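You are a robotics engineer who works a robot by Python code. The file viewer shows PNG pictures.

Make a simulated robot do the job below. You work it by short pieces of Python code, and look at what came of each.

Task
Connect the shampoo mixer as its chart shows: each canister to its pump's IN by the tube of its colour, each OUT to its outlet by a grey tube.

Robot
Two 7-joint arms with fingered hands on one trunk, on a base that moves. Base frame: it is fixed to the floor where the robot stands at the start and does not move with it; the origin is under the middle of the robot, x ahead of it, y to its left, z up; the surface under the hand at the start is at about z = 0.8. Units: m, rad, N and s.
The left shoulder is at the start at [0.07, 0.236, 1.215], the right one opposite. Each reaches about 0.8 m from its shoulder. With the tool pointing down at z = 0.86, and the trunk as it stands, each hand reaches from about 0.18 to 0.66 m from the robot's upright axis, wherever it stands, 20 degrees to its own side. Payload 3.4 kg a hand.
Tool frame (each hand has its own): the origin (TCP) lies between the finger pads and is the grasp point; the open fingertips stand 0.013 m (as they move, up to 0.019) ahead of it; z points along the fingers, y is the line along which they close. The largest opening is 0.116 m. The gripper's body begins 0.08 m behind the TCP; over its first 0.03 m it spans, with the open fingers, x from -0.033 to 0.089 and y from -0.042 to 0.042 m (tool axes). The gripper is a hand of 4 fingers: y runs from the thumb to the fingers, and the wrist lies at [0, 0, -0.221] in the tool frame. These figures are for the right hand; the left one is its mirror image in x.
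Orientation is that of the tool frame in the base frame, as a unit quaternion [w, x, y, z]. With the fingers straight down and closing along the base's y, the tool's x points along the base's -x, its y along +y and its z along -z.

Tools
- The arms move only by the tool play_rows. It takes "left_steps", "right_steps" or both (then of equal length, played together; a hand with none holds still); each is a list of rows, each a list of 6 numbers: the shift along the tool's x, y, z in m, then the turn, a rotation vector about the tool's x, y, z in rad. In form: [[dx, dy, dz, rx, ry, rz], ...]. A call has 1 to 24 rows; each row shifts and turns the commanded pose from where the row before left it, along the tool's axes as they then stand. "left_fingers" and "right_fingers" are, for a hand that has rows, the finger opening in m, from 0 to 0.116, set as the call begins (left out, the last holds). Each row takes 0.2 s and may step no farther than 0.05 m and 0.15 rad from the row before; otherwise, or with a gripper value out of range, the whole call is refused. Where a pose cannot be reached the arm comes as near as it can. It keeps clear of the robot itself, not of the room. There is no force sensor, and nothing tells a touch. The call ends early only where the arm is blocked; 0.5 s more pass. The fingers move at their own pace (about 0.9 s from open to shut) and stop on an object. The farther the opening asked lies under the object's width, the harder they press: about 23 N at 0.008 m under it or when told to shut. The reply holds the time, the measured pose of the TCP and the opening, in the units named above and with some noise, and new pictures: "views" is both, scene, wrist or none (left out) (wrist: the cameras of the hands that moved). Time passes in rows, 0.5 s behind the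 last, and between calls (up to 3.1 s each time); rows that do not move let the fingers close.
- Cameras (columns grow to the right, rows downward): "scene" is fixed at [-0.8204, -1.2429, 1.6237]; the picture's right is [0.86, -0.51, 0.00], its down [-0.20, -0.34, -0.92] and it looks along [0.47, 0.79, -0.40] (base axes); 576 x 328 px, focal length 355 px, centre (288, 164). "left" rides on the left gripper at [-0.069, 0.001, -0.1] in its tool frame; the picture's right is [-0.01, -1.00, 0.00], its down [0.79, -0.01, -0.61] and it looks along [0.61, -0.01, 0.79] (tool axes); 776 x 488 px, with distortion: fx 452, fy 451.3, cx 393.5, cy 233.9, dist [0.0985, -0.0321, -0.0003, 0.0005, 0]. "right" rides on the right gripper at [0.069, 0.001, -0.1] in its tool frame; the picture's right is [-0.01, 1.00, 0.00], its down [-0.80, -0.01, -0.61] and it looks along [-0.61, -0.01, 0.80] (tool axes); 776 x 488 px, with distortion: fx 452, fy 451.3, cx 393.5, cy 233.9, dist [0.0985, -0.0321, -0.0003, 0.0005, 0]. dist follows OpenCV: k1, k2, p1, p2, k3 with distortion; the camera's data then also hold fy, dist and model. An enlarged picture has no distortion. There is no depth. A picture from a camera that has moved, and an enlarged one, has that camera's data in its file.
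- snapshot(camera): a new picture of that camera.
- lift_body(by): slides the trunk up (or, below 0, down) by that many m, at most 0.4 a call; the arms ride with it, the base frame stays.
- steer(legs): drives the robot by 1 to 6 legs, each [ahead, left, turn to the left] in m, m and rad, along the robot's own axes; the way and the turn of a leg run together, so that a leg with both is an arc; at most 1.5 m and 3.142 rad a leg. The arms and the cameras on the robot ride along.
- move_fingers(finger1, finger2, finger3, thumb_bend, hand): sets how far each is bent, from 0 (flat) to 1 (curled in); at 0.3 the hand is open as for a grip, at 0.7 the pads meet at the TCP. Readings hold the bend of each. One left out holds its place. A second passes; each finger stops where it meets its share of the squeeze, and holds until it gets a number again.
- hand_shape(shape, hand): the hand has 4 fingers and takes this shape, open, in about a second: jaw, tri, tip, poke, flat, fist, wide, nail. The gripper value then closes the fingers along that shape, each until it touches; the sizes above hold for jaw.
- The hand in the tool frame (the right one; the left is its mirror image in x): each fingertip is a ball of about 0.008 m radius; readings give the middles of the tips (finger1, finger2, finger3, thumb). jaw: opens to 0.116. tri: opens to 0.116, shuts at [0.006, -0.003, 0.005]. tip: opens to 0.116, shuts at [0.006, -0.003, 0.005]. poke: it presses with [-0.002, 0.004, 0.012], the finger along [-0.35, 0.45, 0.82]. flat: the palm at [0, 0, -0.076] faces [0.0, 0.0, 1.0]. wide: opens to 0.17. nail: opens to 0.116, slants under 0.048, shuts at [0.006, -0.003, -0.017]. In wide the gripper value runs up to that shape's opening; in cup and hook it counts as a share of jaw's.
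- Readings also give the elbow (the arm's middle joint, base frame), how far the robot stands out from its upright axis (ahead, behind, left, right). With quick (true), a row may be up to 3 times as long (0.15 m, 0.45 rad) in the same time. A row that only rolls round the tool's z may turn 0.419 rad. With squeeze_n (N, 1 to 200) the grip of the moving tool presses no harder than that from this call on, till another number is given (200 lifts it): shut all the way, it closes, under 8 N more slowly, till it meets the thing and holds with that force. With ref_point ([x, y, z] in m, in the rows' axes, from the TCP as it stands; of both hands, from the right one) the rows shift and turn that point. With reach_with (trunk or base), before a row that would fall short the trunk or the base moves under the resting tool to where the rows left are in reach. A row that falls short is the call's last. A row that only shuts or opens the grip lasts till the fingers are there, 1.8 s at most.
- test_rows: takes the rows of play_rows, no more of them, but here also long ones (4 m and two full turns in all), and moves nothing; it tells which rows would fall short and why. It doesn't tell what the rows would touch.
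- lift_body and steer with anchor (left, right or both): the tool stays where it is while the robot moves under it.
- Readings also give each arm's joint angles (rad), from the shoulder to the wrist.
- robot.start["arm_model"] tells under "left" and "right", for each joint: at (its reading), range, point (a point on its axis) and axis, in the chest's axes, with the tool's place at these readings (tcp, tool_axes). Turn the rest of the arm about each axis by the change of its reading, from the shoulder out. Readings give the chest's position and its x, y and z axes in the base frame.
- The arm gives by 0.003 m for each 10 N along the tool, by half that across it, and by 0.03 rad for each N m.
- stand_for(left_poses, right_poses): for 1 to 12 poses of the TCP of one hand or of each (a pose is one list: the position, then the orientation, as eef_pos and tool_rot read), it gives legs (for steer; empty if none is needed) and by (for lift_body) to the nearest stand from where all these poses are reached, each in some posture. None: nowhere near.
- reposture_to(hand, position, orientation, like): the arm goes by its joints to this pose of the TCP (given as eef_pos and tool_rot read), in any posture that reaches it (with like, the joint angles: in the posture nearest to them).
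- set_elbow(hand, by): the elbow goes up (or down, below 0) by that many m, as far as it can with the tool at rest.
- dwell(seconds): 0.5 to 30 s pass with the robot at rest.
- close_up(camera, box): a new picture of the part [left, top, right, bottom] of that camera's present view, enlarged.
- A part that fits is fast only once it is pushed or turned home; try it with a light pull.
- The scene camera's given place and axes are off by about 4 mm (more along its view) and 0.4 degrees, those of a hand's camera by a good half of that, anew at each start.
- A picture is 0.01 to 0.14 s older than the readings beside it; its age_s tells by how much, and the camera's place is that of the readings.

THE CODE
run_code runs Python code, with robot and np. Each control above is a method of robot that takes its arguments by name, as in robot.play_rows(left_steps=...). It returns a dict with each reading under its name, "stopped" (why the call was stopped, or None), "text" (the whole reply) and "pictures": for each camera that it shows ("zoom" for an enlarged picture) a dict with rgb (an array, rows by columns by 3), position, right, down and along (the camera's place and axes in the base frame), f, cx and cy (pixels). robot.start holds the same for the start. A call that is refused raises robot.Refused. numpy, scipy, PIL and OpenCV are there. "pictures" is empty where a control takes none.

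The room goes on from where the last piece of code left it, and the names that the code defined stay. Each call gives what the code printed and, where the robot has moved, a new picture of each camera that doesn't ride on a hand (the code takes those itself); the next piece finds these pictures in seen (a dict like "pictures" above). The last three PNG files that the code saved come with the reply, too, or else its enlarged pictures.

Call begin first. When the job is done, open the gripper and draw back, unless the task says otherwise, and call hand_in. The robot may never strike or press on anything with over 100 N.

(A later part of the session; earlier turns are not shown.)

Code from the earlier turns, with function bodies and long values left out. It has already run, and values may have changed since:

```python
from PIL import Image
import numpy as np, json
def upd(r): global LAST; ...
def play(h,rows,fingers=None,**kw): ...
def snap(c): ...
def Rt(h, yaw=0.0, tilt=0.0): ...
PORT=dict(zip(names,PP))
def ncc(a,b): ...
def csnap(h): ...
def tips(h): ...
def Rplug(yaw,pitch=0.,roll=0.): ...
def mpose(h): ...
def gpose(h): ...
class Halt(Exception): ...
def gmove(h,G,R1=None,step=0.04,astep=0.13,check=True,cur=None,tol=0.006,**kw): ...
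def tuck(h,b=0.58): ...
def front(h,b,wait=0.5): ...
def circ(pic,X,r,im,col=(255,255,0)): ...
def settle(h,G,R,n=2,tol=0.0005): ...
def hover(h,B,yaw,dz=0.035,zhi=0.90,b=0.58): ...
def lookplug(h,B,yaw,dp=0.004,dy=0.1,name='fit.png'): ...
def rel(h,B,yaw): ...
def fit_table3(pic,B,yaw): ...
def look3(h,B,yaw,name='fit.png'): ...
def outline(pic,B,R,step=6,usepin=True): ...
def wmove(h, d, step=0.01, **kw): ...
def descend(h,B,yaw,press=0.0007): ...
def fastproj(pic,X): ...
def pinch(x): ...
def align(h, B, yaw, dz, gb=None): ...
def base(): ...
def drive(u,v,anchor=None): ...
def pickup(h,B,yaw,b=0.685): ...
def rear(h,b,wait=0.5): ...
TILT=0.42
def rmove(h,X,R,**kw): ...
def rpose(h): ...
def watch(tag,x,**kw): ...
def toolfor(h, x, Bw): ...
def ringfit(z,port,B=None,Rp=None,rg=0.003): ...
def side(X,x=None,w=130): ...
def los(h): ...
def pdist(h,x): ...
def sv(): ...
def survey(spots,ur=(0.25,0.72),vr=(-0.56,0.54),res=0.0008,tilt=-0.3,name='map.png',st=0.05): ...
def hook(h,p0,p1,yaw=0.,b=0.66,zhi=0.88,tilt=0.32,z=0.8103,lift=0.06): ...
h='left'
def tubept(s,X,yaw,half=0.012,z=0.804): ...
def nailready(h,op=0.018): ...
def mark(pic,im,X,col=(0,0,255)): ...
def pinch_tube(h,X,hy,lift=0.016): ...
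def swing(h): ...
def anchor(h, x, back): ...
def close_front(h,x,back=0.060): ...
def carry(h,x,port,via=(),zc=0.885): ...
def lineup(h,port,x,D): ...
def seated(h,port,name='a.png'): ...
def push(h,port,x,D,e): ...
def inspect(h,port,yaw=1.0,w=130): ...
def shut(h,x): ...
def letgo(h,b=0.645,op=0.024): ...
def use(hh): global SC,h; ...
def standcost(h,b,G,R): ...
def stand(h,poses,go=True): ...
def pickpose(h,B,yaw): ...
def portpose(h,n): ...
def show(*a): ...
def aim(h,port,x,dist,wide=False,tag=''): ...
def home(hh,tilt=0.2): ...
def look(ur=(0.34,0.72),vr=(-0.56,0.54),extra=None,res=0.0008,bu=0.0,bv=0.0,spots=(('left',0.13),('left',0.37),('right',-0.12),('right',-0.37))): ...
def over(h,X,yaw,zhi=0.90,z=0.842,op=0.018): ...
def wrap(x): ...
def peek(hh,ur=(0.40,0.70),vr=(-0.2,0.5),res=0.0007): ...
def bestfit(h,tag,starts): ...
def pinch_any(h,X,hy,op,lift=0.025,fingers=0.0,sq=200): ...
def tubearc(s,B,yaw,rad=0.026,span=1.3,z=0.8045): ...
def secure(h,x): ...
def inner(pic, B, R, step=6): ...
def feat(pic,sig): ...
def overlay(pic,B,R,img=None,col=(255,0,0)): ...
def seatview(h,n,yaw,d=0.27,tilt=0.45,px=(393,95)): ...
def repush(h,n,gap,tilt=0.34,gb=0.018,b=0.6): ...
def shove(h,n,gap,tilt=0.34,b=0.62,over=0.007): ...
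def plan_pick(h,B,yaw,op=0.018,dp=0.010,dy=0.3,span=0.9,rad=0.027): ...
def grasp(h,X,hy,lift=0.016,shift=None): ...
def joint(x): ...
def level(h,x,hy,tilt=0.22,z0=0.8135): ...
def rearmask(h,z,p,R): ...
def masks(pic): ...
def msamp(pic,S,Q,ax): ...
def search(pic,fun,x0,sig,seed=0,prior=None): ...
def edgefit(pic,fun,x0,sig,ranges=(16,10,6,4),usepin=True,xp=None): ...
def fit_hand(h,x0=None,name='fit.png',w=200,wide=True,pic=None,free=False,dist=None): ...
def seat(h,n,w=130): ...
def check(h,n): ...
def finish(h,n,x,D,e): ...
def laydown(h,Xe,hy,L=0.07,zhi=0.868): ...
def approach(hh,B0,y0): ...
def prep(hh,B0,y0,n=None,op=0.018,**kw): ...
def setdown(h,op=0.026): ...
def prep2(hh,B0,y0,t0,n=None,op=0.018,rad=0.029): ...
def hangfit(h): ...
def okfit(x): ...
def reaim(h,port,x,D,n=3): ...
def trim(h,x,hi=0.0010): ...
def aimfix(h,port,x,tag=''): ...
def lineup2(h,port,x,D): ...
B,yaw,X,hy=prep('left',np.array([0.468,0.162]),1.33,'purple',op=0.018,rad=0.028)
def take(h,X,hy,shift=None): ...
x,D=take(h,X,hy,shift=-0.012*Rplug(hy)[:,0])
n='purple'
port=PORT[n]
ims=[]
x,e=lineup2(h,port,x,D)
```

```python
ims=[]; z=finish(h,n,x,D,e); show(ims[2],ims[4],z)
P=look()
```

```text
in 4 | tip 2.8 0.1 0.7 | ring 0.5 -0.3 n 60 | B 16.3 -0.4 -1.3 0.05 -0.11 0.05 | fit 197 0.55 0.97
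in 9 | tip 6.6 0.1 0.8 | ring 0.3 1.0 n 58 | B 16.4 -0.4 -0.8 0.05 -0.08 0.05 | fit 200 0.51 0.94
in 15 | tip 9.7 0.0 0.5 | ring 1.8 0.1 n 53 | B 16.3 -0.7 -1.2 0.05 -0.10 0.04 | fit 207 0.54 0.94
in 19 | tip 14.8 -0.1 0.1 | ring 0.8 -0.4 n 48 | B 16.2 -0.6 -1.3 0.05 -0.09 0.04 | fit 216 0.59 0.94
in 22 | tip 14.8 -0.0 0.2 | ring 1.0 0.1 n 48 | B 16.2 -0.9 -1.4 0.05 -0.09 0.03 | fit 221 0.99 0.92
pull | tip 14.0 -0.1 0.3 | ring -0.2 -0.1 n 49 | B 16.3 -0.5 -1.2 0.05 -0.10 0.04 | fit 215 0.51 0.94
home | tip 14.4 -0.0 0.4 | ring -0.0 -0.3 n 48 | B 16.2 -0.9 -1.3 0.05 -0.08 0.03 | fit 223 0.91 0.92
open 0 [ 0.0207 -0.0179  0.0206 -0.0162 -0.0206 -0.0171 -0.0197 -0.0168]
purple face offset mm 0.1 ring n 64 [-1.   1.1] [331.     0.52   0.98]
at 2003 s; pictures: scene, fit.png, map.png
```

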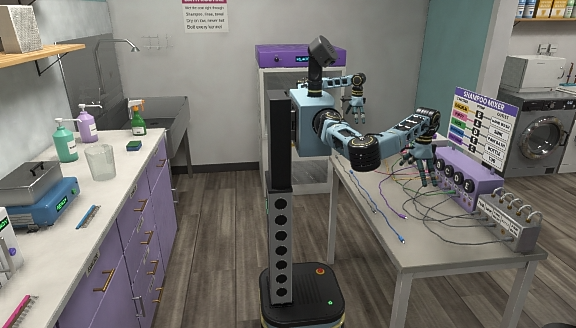

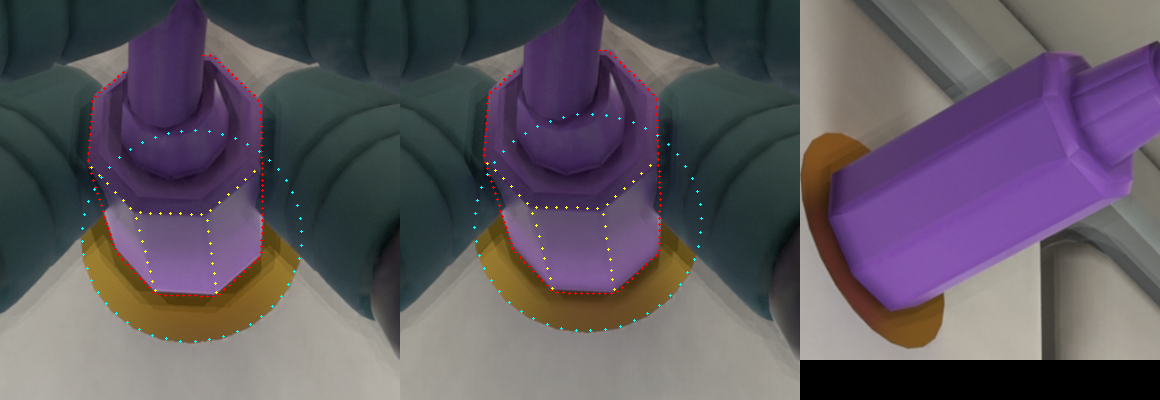

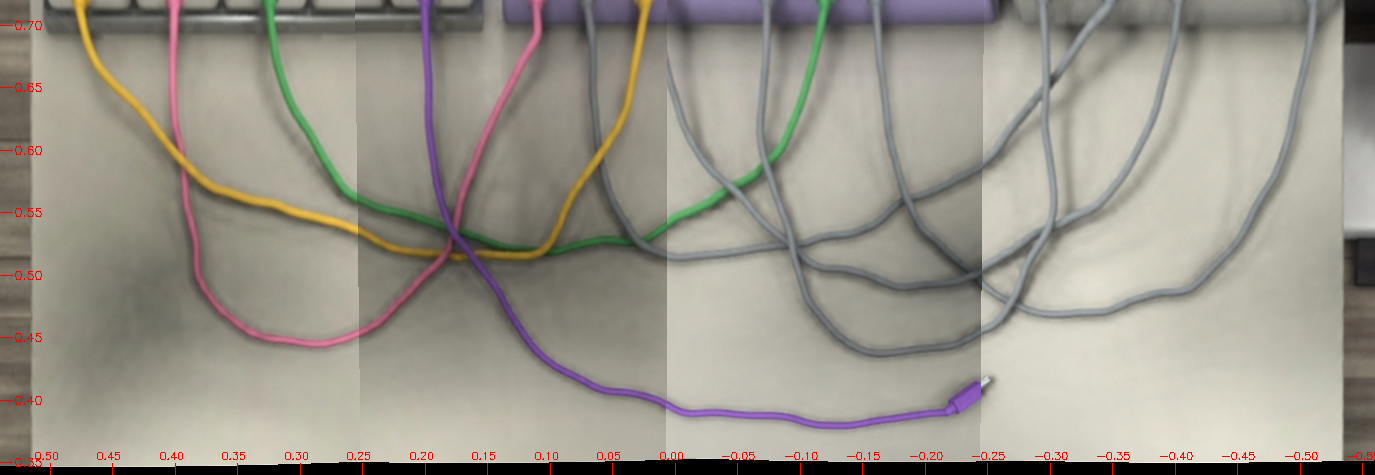

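```python
B,yaw,X,hy=prep2('right',np.array([0.411,-0.243]),-0.85,-1.45,'Cin',op=0.018,rad=0.029)
```

```text
stand [0.005 0.02  0.1  ] now 0.555
[ 0.0194  0.0974 -0.0017]
plug [ 0.4086 -0.2421  0.8068] -0.953 [242.     0.76   0.89] joint [ 0.3889 -0.2144  0.8068] tube dir -1.506 0.757 [ 0.387  -0.1855  0.8045]
at 2016 s; pictures: scene, fit.png
```

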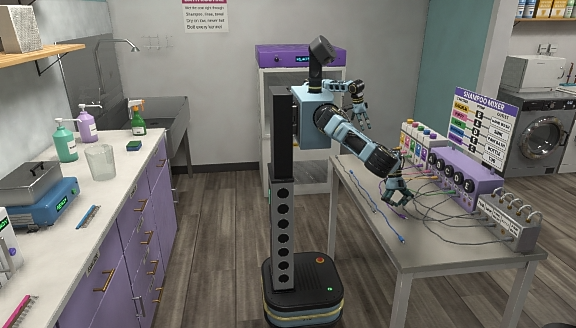

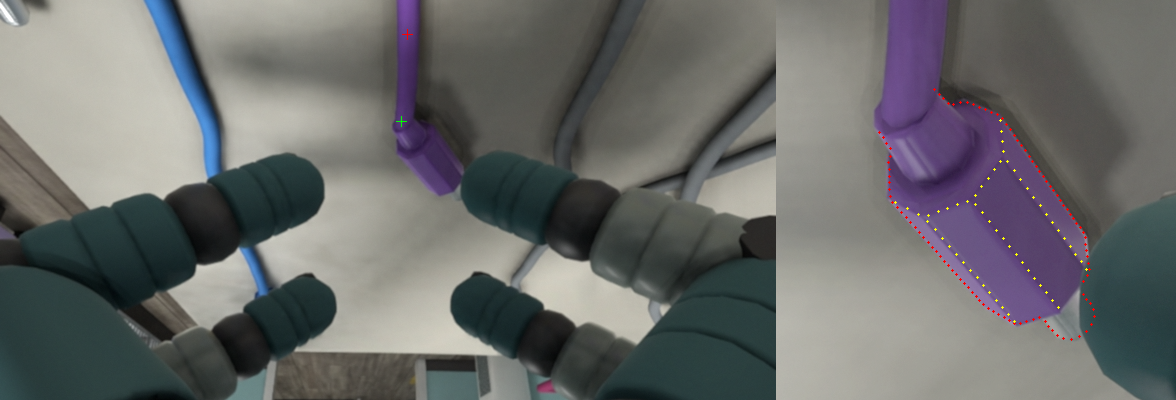

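```python
ims=[];x,D=take(h,X,hy,shift=np.array([0.004,0.055,0]))
```

```text
down [ 0.3 -1.3  5.9] [ 0.0168 -0.0177 -0.0168 -0.0185]
rear gap 14.1 front gap 9.9 [ 0.3879 -0.1857  0.8243]
front [-0.0187  0.0441  0.0042 -0.0194 -0.0436  0.0047]
hang [ 16.4  -2.9 -10.6] [ 0.028 -0.396 -0.165] axis at pinch [-3.3 -3.7] [96.    0.04  1.  ] Gz 0.8177
tilted [17.9 -3.5 -3. ] [ 0.001 -0.161 -0.168] axis at pinch [-3.5 -0.1] [196.     0.47   0.99] Gz 0.815
low [18.6 -3.9 -0. ] [-0.01  -0.073 -0.004] axis at pinch [-3.7  1.3] [205.     0.47   0.99] Gz 0.811
joint [-15.3  -3.6   2.5]
pre [ 0.  -3.7  1.3] [-0.01  -0.073 -0.004]
shut 2034.4 B [20.5 -0.1 -0.2] ypr [ 0.007 -0.025 -0.006] axis at pinch [-0.3  0.3] [224.     0.58   0.89] [ 0.012   0.0043 -0.0124  0.0064]
rear gap 14.1
lift 2035.5 B [21.1 -0.  -1.1] ypr [ 0.011 -0.052 -0.004] axis at pinch [-0.3 -0. ] [226.     0.53   0.9 ] [ 0.012   0.0043 -0.0124  0.0064]
[ 0.0211 -0.     -0.0011  0.0107 -0.0523 -0.0044] 0.14730293378395623
at 2036 s; pictures: scene, fit.png
```

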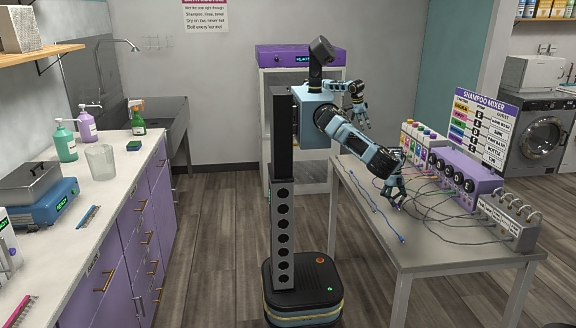

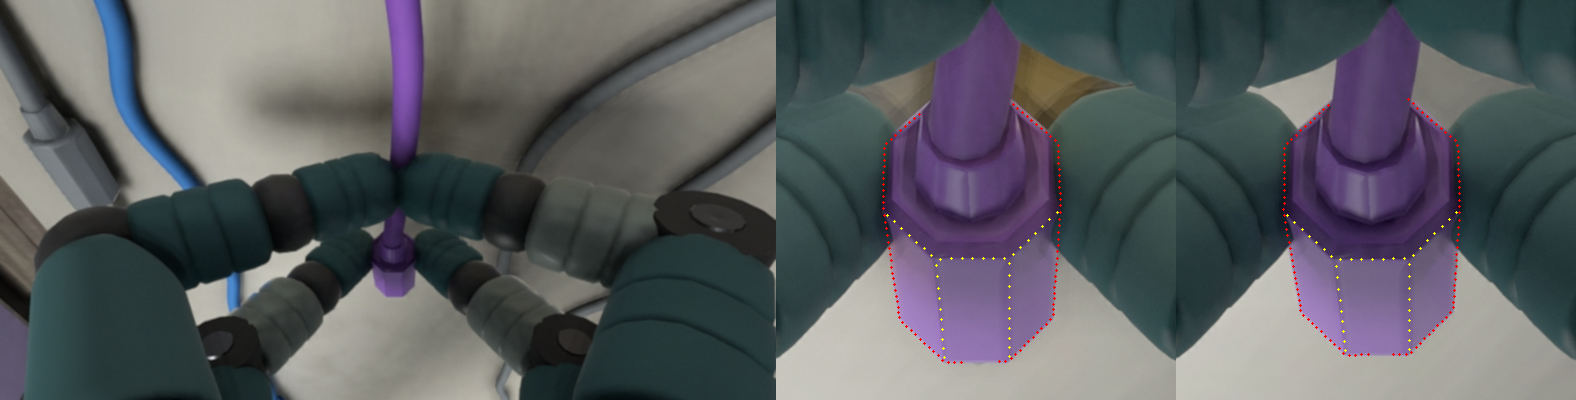

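```python
n='Cin';port=PORT[n];carry(h,x,port,[([0.47,-0.12,0.89],-0.9),([0.56,-0.06,0.90],-0.3)],zc=0.87)
ims=[];x,e=lineup2(h,port,x,D);show(snap(h)['rgb'],ims[0],ims[-1])
```

```text
plain [20.6 -0.  -1.4] [ 0.014 -0.075  0.022] [219.     0.55   0.85]
mid | tip [-10.7  -0.3  -1.2] ring [0.3 0.6] 85 axis [ 1.     0.004 -0.005]
near | tip [-4.5  0.7  0. ] ring [-0.4  0.7] 83 axis [ 1.     0.001 -0.005]
near | tip [-4.   0.3  0.5] ring [ 0.5 -0.7] 82 axis [ 1.     0.002 -0.005]
at 2048 s; pictures: scene, fit.png
```

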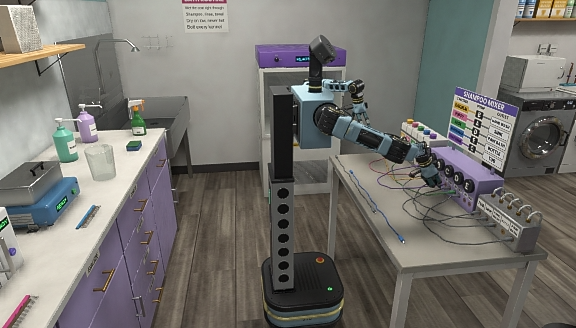

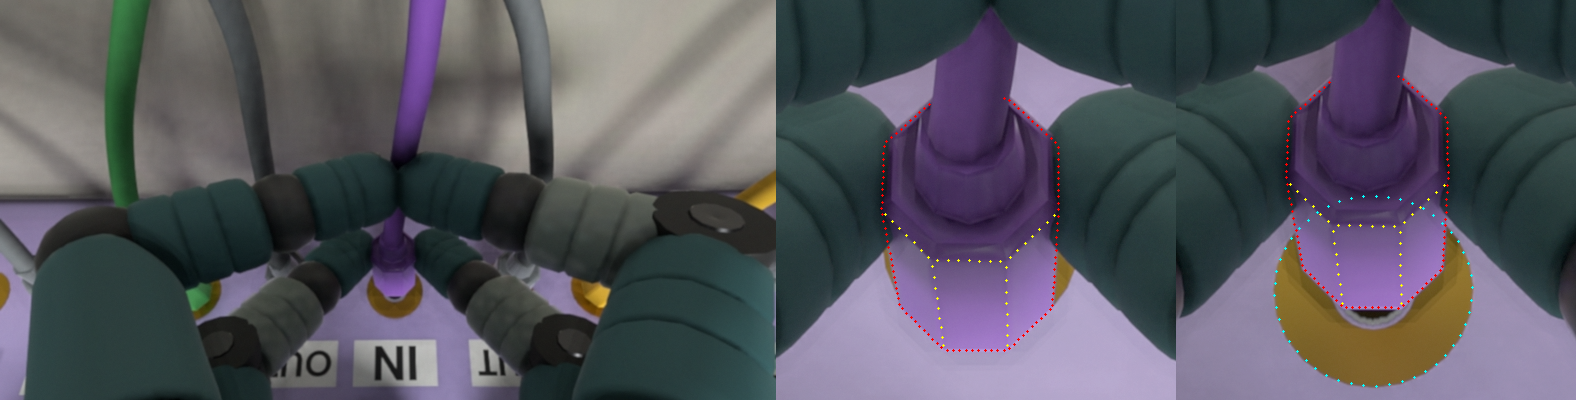

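```python
ims=[]; z=finish(h,n,x,D,e); show(ims[2],ims[4],z)
P=look(ur=(0.24,0.66),bu=-0.10)
```

```text
in 4 | tip 1.8 0.0 1.1 | ring 0.8 -0.9 n 71 | B 20.7 0.2 -1.2 0.02 -0.06 0.01 | fit 201 1.03 0.90
in 9 | tip 7.0 0.1 0.8 | ring 0.6 0.2 n 60 | B 20.6 -0.1 -1.6 0.02 -0.08 0.00 | fit 203 0.98 0.94
in 15 | tip 12.1 -0.0 -0.0 | ring 0.3 1.4 n 57 | B 20.5 -0.1 -1.5 0.02 -0.06 0.02 | fit 215 1.42 0.89
in 19 | tip 16.0 -0.0 -0.2 | ring -0.4 -0.5 n 51 | B 20.4 -0.4 -1.7 0.01 -0.07 -0.01 | fit 214 1.20 0.83
in 22 | tip 16.4 -0.1 -0.2 | ring 0.9 0.8 n 50 | B 20.3 -0.4 -2.0 0.01 -0.07 0.01 | fit 214 1.60 0.81
pull | tip 14.8 0.0 0.2 | ring -0.3 0.1 n 53 | B 20.5 -0.4 -1.6 0.01 -0.07 0.01 | fit 214 0.94 0.91
home | tip 15.9 0.1 -0.1 | ring -0.3 -0.0 n 51 | B 20.3 -0.2 -2.0 0.02 -0.06 0.01 | fit 211 1.67 0.74
open 0 [ 0.0211 -0.0174  0.0205 -0.0165 -0.0194 -0.0165 -0.0203 -0.017 ]
Cin face offset mm 0.1 ring n 67 [ 1.1 -0.2] [323.     0.99   0.95]
at 2079 s; pictures: scene, fit.png, map.png
```

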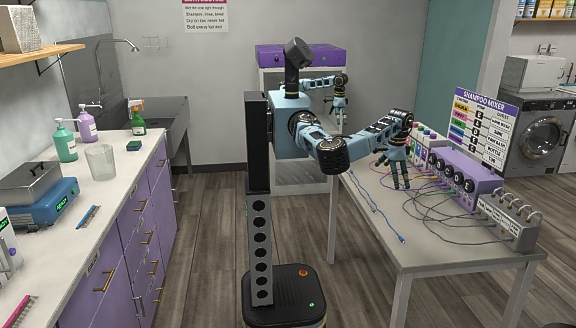

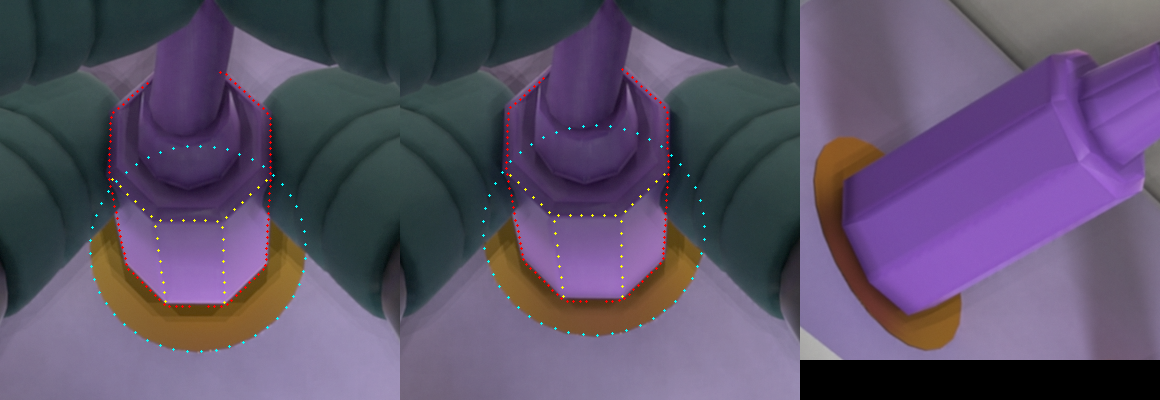

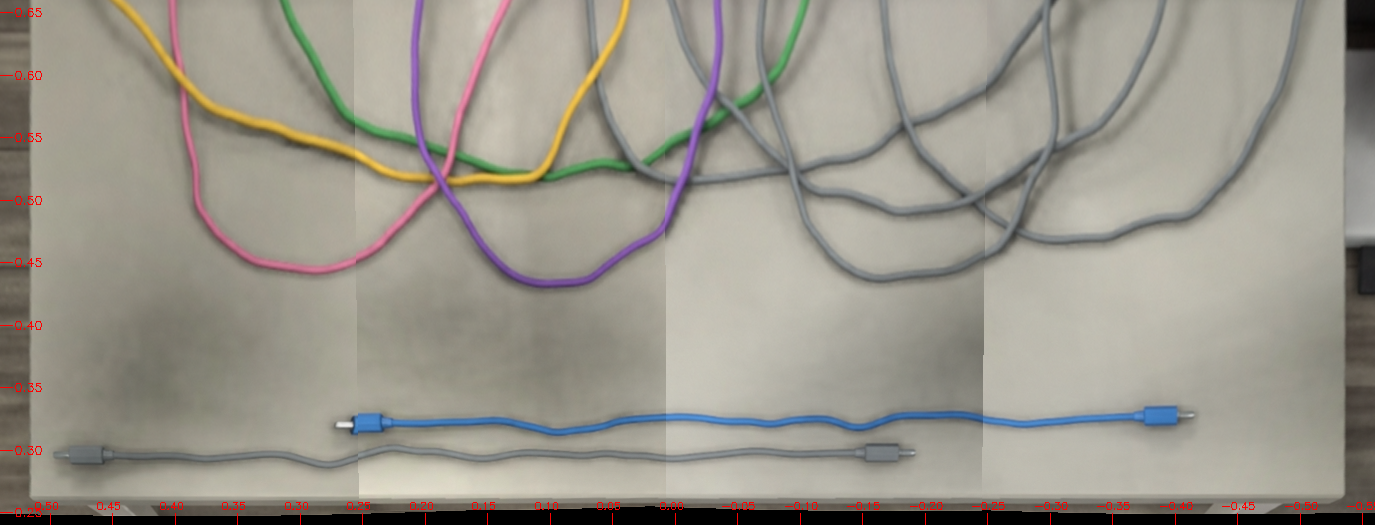

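```python
B,yaw,X,hy=prep('right',np.array([0.328,-0.402]),-1.55,'Ein',op=0.018,rad=0.028)
```

```text
stand [0.008 0.02  0.1  ] now 0.617
[0.0218 0.0956 0.0063]
plug [ 0.3254 -0.4026  0.8068] -1.545 [227.     1.04   0.87] tube dir -1.553 0.698 hand yaw -1.55
at 2092 s; pictures: scene, fit.png
```

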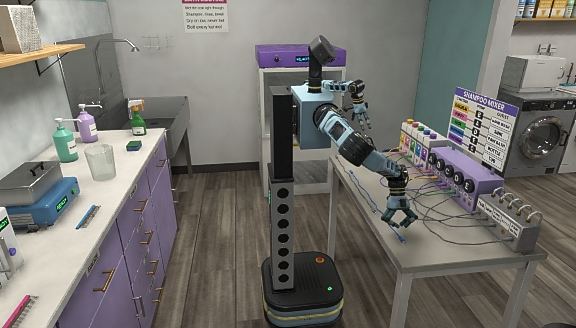

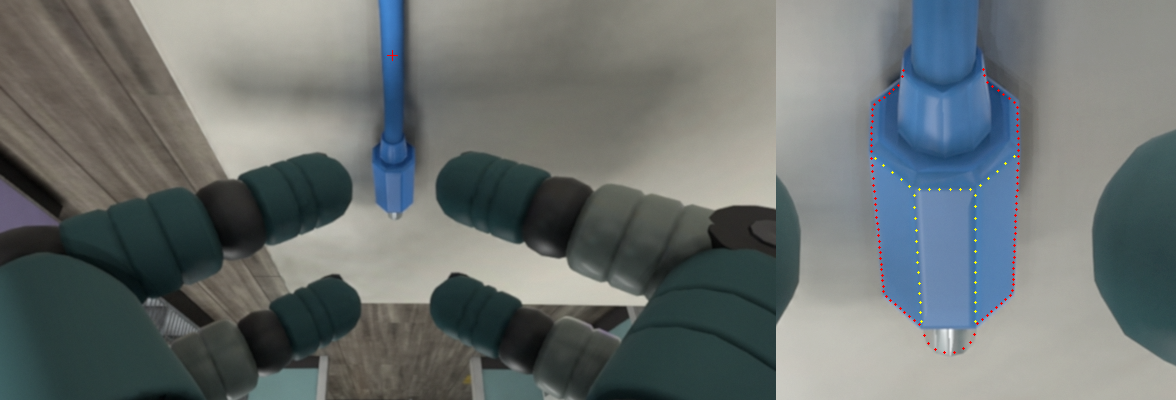

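```python
ims=[];x,D=take(h,X,hy)
```

```text
down [ 2.4 -0.7  3.3] [ 0.0163 -0.0186 -0.0158 -0.0184]
rear gap 13.8 front gap 11.3 [ 0.3248 -0.3409  0.8205]
front [-0.0189  0.0439  0.0051 -0.0189 -0.0439  0.0047]
hang [17.6 -3.5 -2.1] [-0.073 -0.112  0.03 ] axis at pinch [-2.2 -0.2] [198.     0.36   0.99] Gz 0.8163
pre [ 0.  -2.2 -0.2] [-0.073 -0.112  0.03 ]
shut 2105.1 B [16.9 -0.2 -2.2] ypr [-0.011 -0.122 -0.003] axis at pinch [-0.1 -0.1] [222.     0.53   0.98] [ 0.014   0.0042 -0.0134  0.0048]
rear gap 13.8
lift 2108.4 B [16.6 -0.3 -2.2] ypr [-0.01  -0.128 -0.016] axis at pinch [-0.1 -0.1] [218.     0.59   0.97] [ 0.014   0.0042 -0.0134  0.0048]
[ 0.0166 -0.0003 -0.0022 -0.0096 -0.1276 -0.0165] 0.14388431669585555
at 2111 s; pictures: scene, fit.png
```

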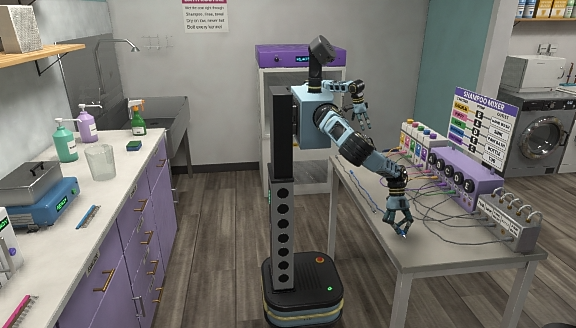

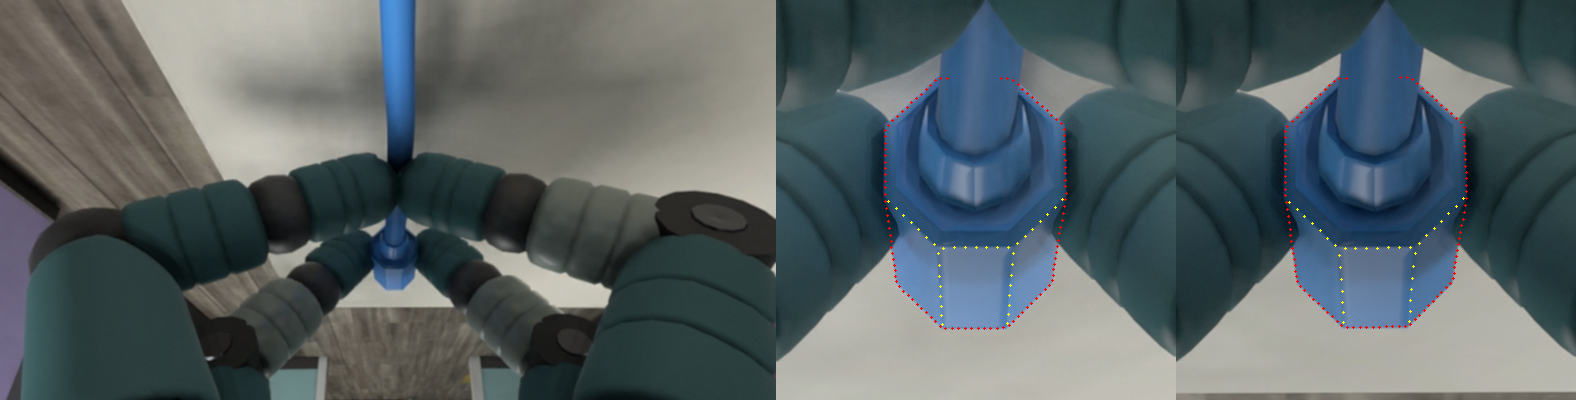

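```python
n='Ein';port=PORT[n];carry(h,x,port,[([0.44,-0.41,0.885],-1.25),([0.54,-0.33,0.90],-0.8),([0.585,-0.24,0.90],-0.3)],zc=0.86)
ims=[];x,e=lineup2(h,port,x,D);show(snap(h)['rgb'],ims[0],ims[-1])
```

```text
plain [16.7 -0.1 -2.2] [-0.004 -0.128 -0.003] [199.     0.48   1.  ]
mid | tip [-10.    0.4   0.4] ring [1.  0.5] 76 axis [1.    0.001 0.002]
near | tip [-4.3 -0.2  0.5] ring [0.9 0. ] 65 axis [1.    0.    0.001]
at 2123 s; pictures: scene, fit.png
```

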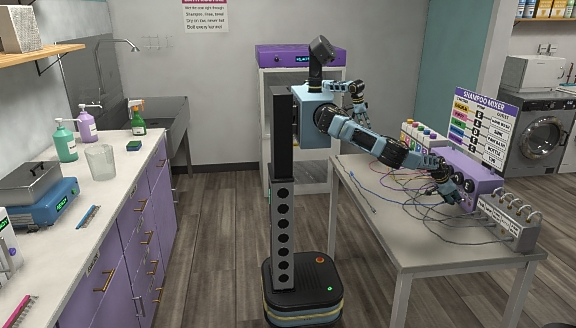

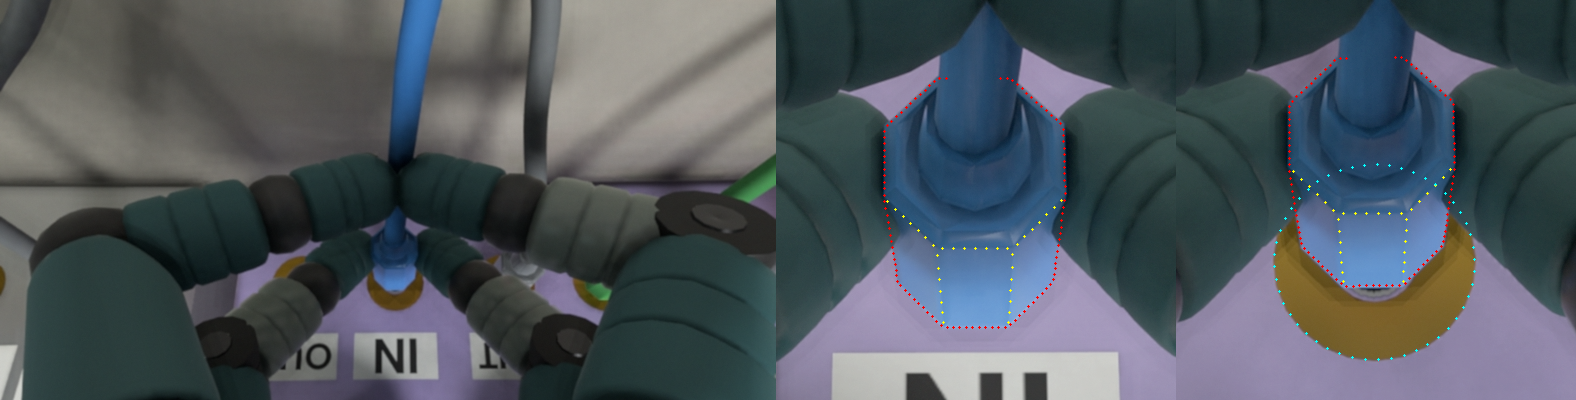

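```python
ims=[]; z=finish(h,n,x,D,e); show(ims[2],ims[4],z)
P=look(ur=(0.24,0.66),bu=-0.10)
```

```text
in 4 | tip 3.0 0.0 0.8 | ring -0.2 -0.1 n 58 | B 16.8 -0.1 -1.8 -0.00 -0.11 -0.01 | fit 184 0.98 0.92
in 9 | tip 6.9 0.1 0.9 | ring -0.3 0.1 n 54 | B 16.9 0.3 -1.7 0.01 -0.10 -0.00 | fit 187 0.96 0.95
in 15 | tip 11.6 0.8 1.0 | ring -0.1 -0.6 n 49 | B 16.9 -0.1 -1.7 -0.00 -0.10 0.01 | fit 194 0.95 0.89
in 19 | tip 14.7 -0.0 0.4 | ring -2.0 0.6 n 45 | B 16.7 0.1 -2.0 -0.00 -0.11 0.00 | fit 192 0.88 0.88
in 22 | tip 15.2 -0.1 0.3 | ring -1.4 1.1 n 45 | B 16.7 0.1 -2.0 -0.01 -0.11 -0.01 | fit 190 1.09 0.86
pull | tip 13.9 -0.0 0.5 | ring 0.1 1.0 n 47 | B 16.8 -0.2 -1.9 -0.00 -0.12 -0.00 | fit 196 0.98 0.94
home | tip 14.9 0.2 0.5 | ring 0.6 -0.5 n 45 | B 16.7 0.2 -2.1 0.01 -0.10 -0.02 | fit 189 0.88 0.89
open 0 [ 0.0198 -0.0171  0.0203 -0.017  -0.0194 -0.0172 -0.0204 -0.0179]
Ein face offset mm 0.0 ring n 64 [0.2 0.5] [325.     0.56   0.92]
at 2154 s; pictures: scene, fit.png, map.png
```

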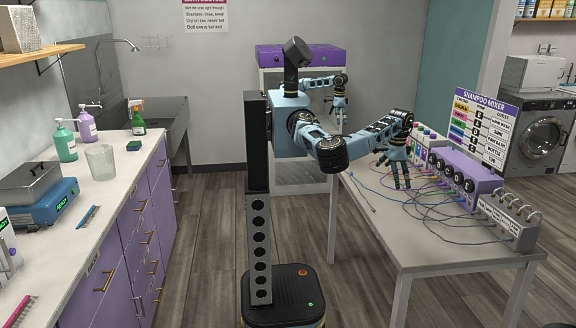

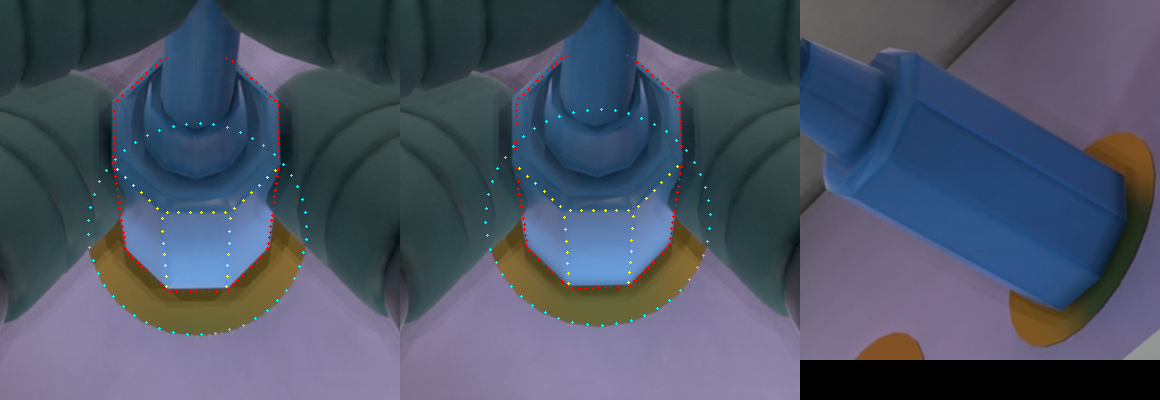

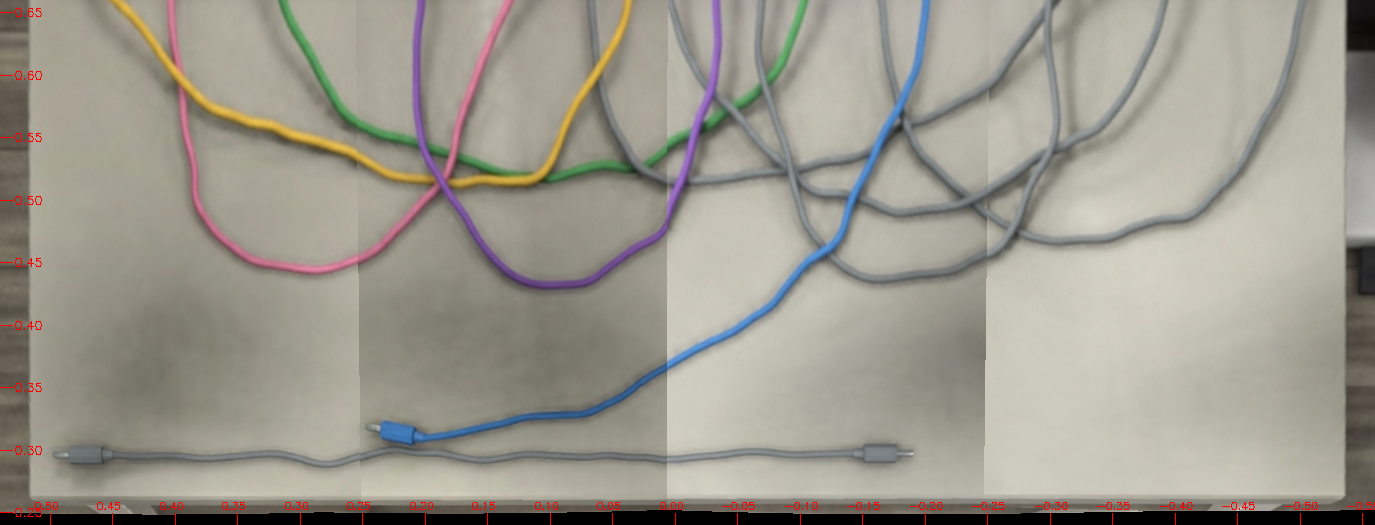

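```python
use('left');X0=np.array([0.3265,0.115,0.8045]);hy=1.68
for k in ('left','right'): home(k)
stand(h,[(X0+[0,0.035,0.01],Rt(h,hy,TILT)),pickpose(h,np.array([0.37,0.22]),1.6),portpose(h,'blue')])
approach(h,X0,hy)
over(h,X0,hy,op=0.014)
s=csnap(h);X,an,sc=tubearc(s,X0+(0.034+0.02)*Rplug(hy)[:,0],hy,rad=0.02,span=0.5);print(X,an,sc)
im=s['rgb'].copy();mark(s,im,X,(255,255,0));show(im)
```

```text
stand [ 0.065  0.02  -0.08 ] now 1.11
[ 0.0221 -0.0863 -0.0007]
[0.3296 0.1156 0.8045] 1.8400000000000007 0.7330075246314176
at 2168 s; pictures: scene, fit.png
```

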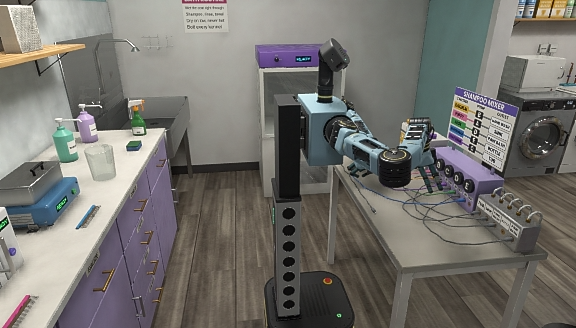

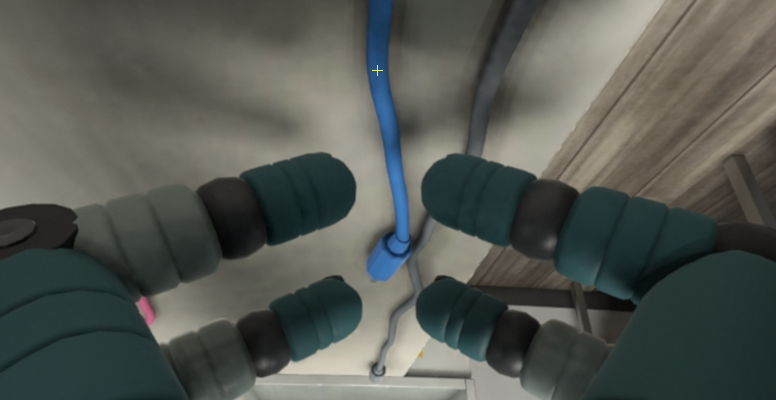

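```python
hy=1.72;pinch_tube(h,X,hy,0.02)
rmove(h,[0.382,0.135,0.83],Rt(h,1.58,TILT),step=0.01);rmove(h,[0.382,0.105,0.825],Rt(h,1.58,TILT),step=0.01)
setdown(h,0.022)
rmove(h,[0.378,0.12,0.90],Rt(h,1.58,0.2));upd(robot.dwell(seconds=0.5))
Image.fromarray(np.array(peek(h,ur=(0.27,0.47),vr=(0.05,0.32),res=0.0004))).save('map.png')
```

```text
down [-1.   0.3  2.8] [ 0.0153 -0.0181 -0.0146 -0.0179]
rear gap 15.0 front gap 11.8 [0.3286 0.1165 0.8264]
[ 0.019   0.0193 -0.019  -0.0187]
at 2184 s; pictures: scene, map.png
```

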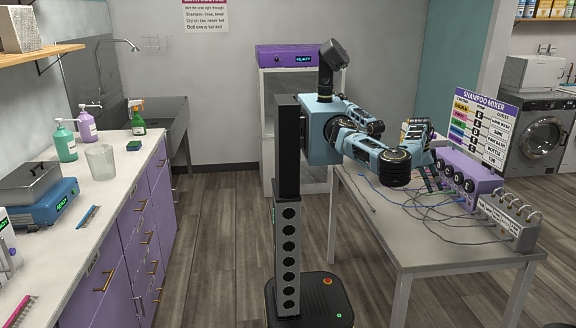

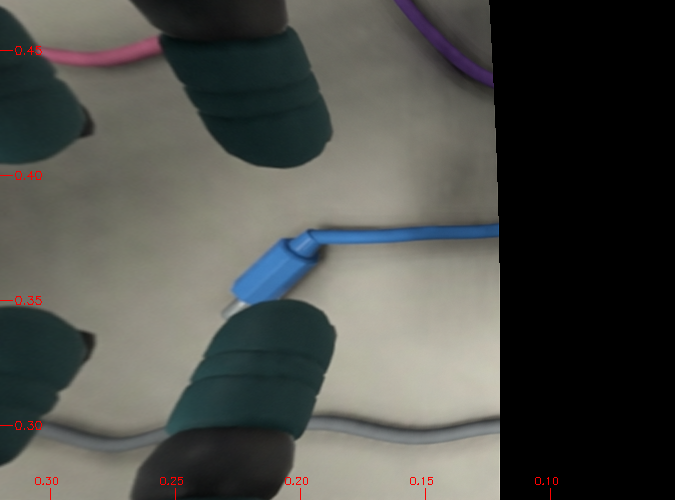

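```python
B,yaw,X,hy=prep2('left',np.array([0.352,0.22]),2.3,1.6,'blue',op=0.018,rad=0.029)
```

```text
stand [ 0.001  0.02  -0.06 ] now 0
plug [0.3536 0.2176 0.8068] 2.316 [248.     0.61   0.96] joint [0.3767 0.1926 0.8068] tube dir 1.56 0.74 [0.3764 0.1636 0.8045]
at 2197 s; pictures: scene, fit.png
```

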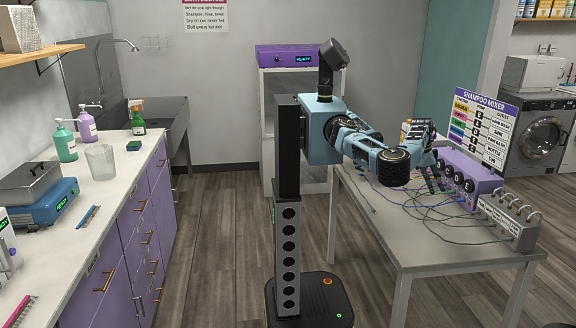

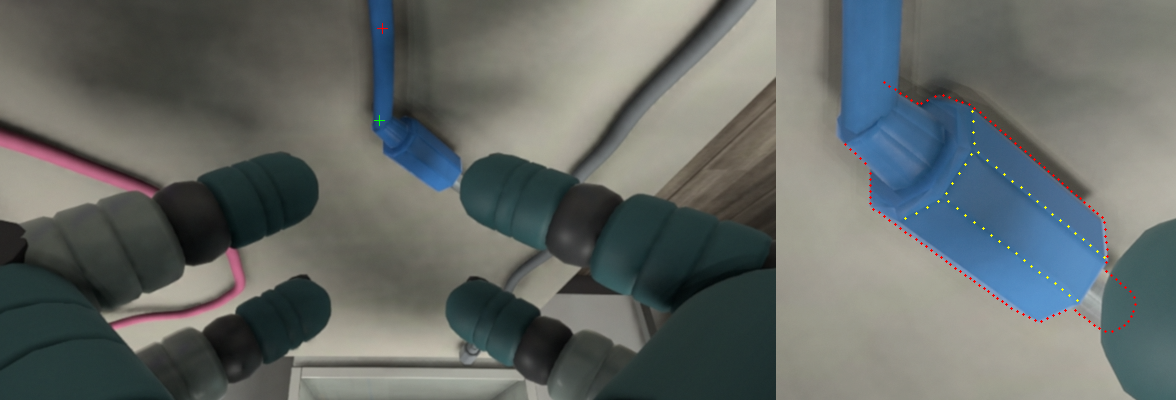

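```python
ims=[];x,D=take(h,X+0.002*Rplug(hy)[:,0],hy,shift=np.array([-0.004,-0.065,0]))
```

```text
down [-0.1 -1.4  4.4] [ 0.0172 -0.0187 -0.017  -0.0183]
rear gap 14.6 front gap 10.3 [0.3762 0.1653 0.8236]
front [ 0.0198  0.0441  0.0042  0.0184 -0.0441  0.0052]
hang [ 13.9  -4.8 -11.5] [ 0.104 -0.465 -0.319] axis at pinch [-6.2 -4.5] [97.    0.05  1.  ] Gz 0.819
tilted [17.2 -7.3 -3.4] [ 0.019 -0.196  0.369] axis at pinch [-7.6  0.1] [183.     0.37   0.98] Gz 0.8135
low [17.5 -7.3 -1.6] [ 0.018 -0.144  0.384] axis at pinch [-7.7  1. ] [195.     0.4    0.97] Gz 0.8116
joint [-16.1  -8.    3.3]
up [17.4 -7.4 -2.7] [ 0.017 -0.175  0.379] axis at pinch [-7.7  0.4] [185.     0.05   0.98] Gz 0.8123
up [17.4 -7.6 -4.2] [ 0.011 -0.214  0.385] axis at pinch [-7.8 -0.4] [178.     0.4    0.96] Gz 0.8147
pre [ 0.  -7.8 -0.4] [ 0.011 -0.214  0.385]
shut 2215.9 B [18.3  0.1 -7.4] ypr [ 0.136 -0.306  0.394] axis at pinch [-2.4 -1.5] [173.     1.06   0.85] [ 0.0148  0.0064 -0.0125  0.0063]
rear gap 14.6
lift 2217.0 B [16.7  0.3 -9.5] ypr [ 0.119 -0.44  -0.349] axis at pinch [-1.7 -1.6] [131.     0.95   0.91] [ 0.0141  0.0063 -0.014   0.0057]
[ 0.0167  0.0003 -0.0095  0.1186 -0.4397 -0.3489] 0.1454388120035175
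at 2217 s; pictures: scene, fit.png
```

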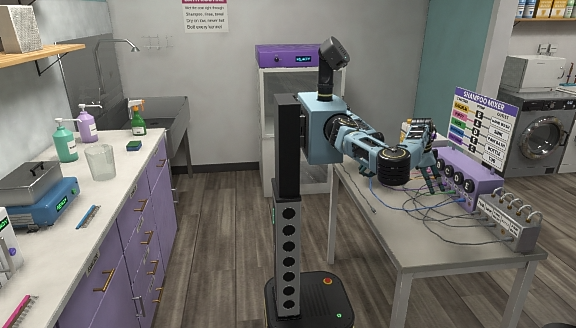

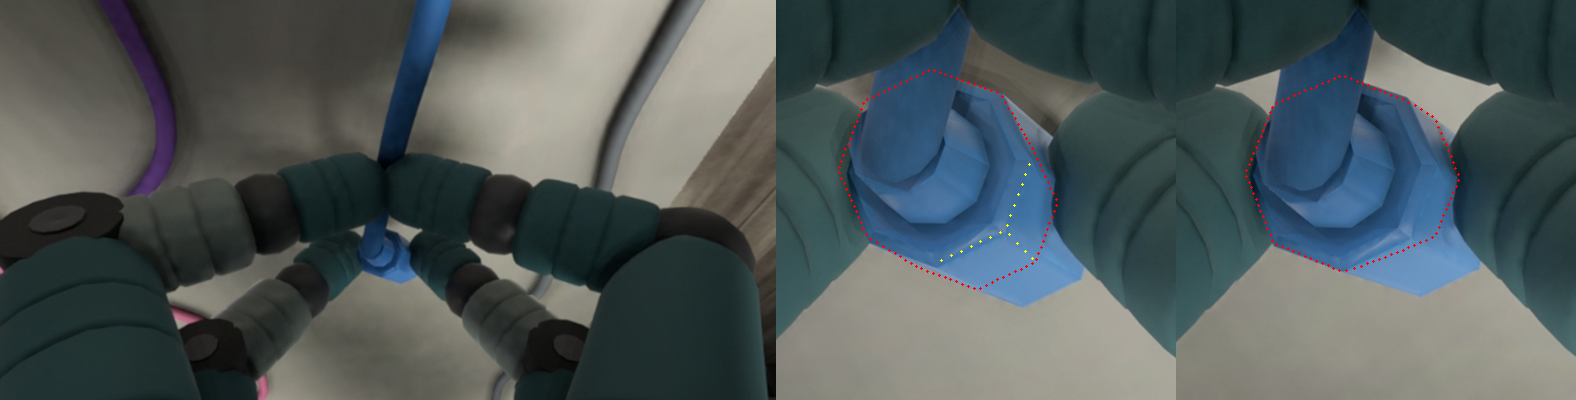

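```python
rmove(h,[0.378,0.225,0.84],Rt(h,1.56,TILT),step=0.015)
rmove(h,[0.378,0.222,0.826],Rt(h,1.56,TILT),step=0.005);front(h,0.60,0.6)
rmove(h,[0.378,0.205,0.820],Rt(h,1.56,TILT),step=0.005)
a=snap(h)['rgb']
rmove(h,[0.378,0.198,0.8135],Rt(h,1.56,0.5),step=0.004)
for i in range(3):
    play(h,[[0]*6]*6,fingers=0.026+0.004*i);T=tips(h)
    if T[0,1]-T[3,1]>0.03: break
print(T);wmove(h,[0,0,0.04],0.012);upd(robot.dwell(seconds=0.5))
show(a,snap(h)['rgb'])
Image.fromarray(np.array(peek(h,ur=(0.30,0.46),vr=(0.15,0.35),res=0.0004))).save('map.png')
```

```text
[[-0.0194  0.0207 -0.0167]
 [ 0.0192  0.0215 -0.0171]
 [ 0.0193 -0.0214 -0.0173]
 [-0.0191 -0.0211 -0.0175]]
at 2228 s; pictures: scene, fit.png, map.png
```

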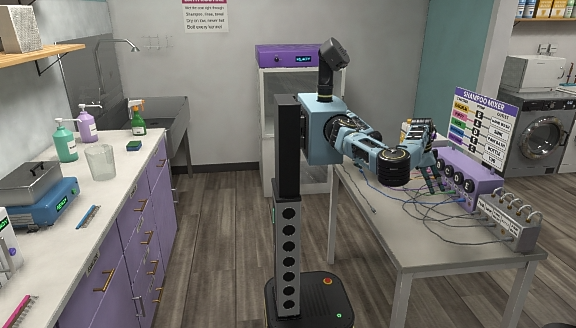

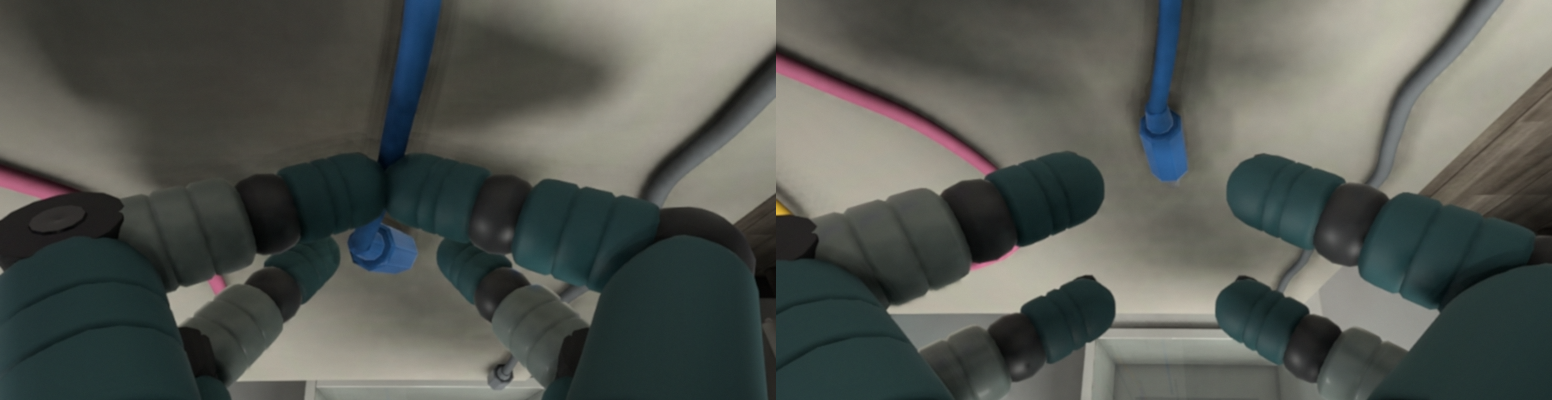

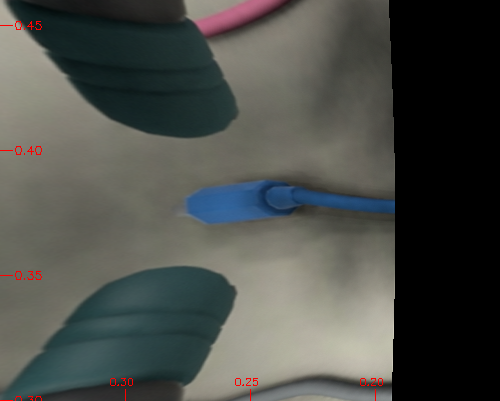

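```python
B,yaw,X,hy=plan_pick(h,np.array([0.378,0.26]),1.7,op=0.018,rad=0.027)
```

```text
plug [0.3782 0.2602 0.8068] 1.704 [228.     0.48   0.93] tube dir 1.424 0.771 hand yaw 1.452
at 2231 s; pictures: scene, fit.png
```

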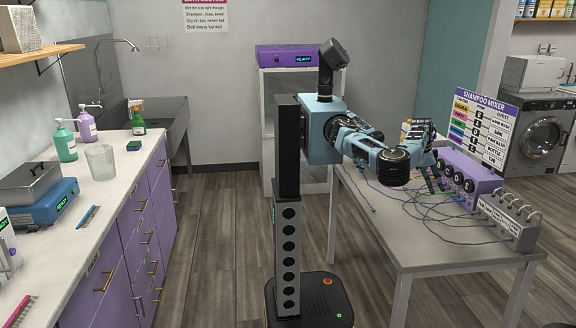

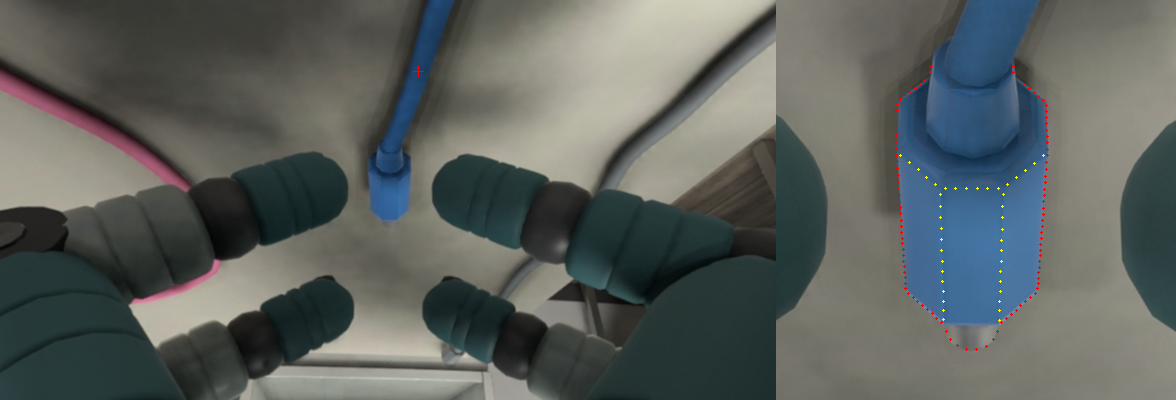

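```python
hy=1.41;ims=[];x=grasp(h,X,hy,lift=0.014,shift=-0.022*Rplug(hy)[:,0]);x=level(h,x,hy)
print('pre',np.round(pinch(x)*1000,1),np.round(x[3:],3));show(snap(h)['rgb'],*ims[-2:])
```

```text
down [0.8 1.8 5.5] [ 0.0156 -0.0184 -0.0173 -0.0175]
rear gap 14.9 front gap 9.8 [0.3795 0.1995 0.8206]
front [ 0.0195  0.0442  0.0055  0.0187 -0.0443  0.0041]
hang [13.   1.7 -9.3] [ 0.288 -0.381 -0.15 ] axis at pinch [-2.1 -3.8] [183.     0.06   0.98] Gz 0.8165
tilted [16.2 -4.1 -2.7] [ 0.082 -0.165  0.225] axis at pinch [-5.5  0.1] [192.     0.11   0.97] Gz 0.8123
low [16.1 -4.2 -1.6] [ 0.08  -0.137  0.243] axis at pinch [-5.5  0.6] [199.     0.48   0.96] Gz 0.8119
joint [-17.5  -6.9   3.1]
pre [ 0.  -5.5  0.6] [ 0.08  -0.137  0.243]
at 2245 s; pictures: scene, fit.png
```

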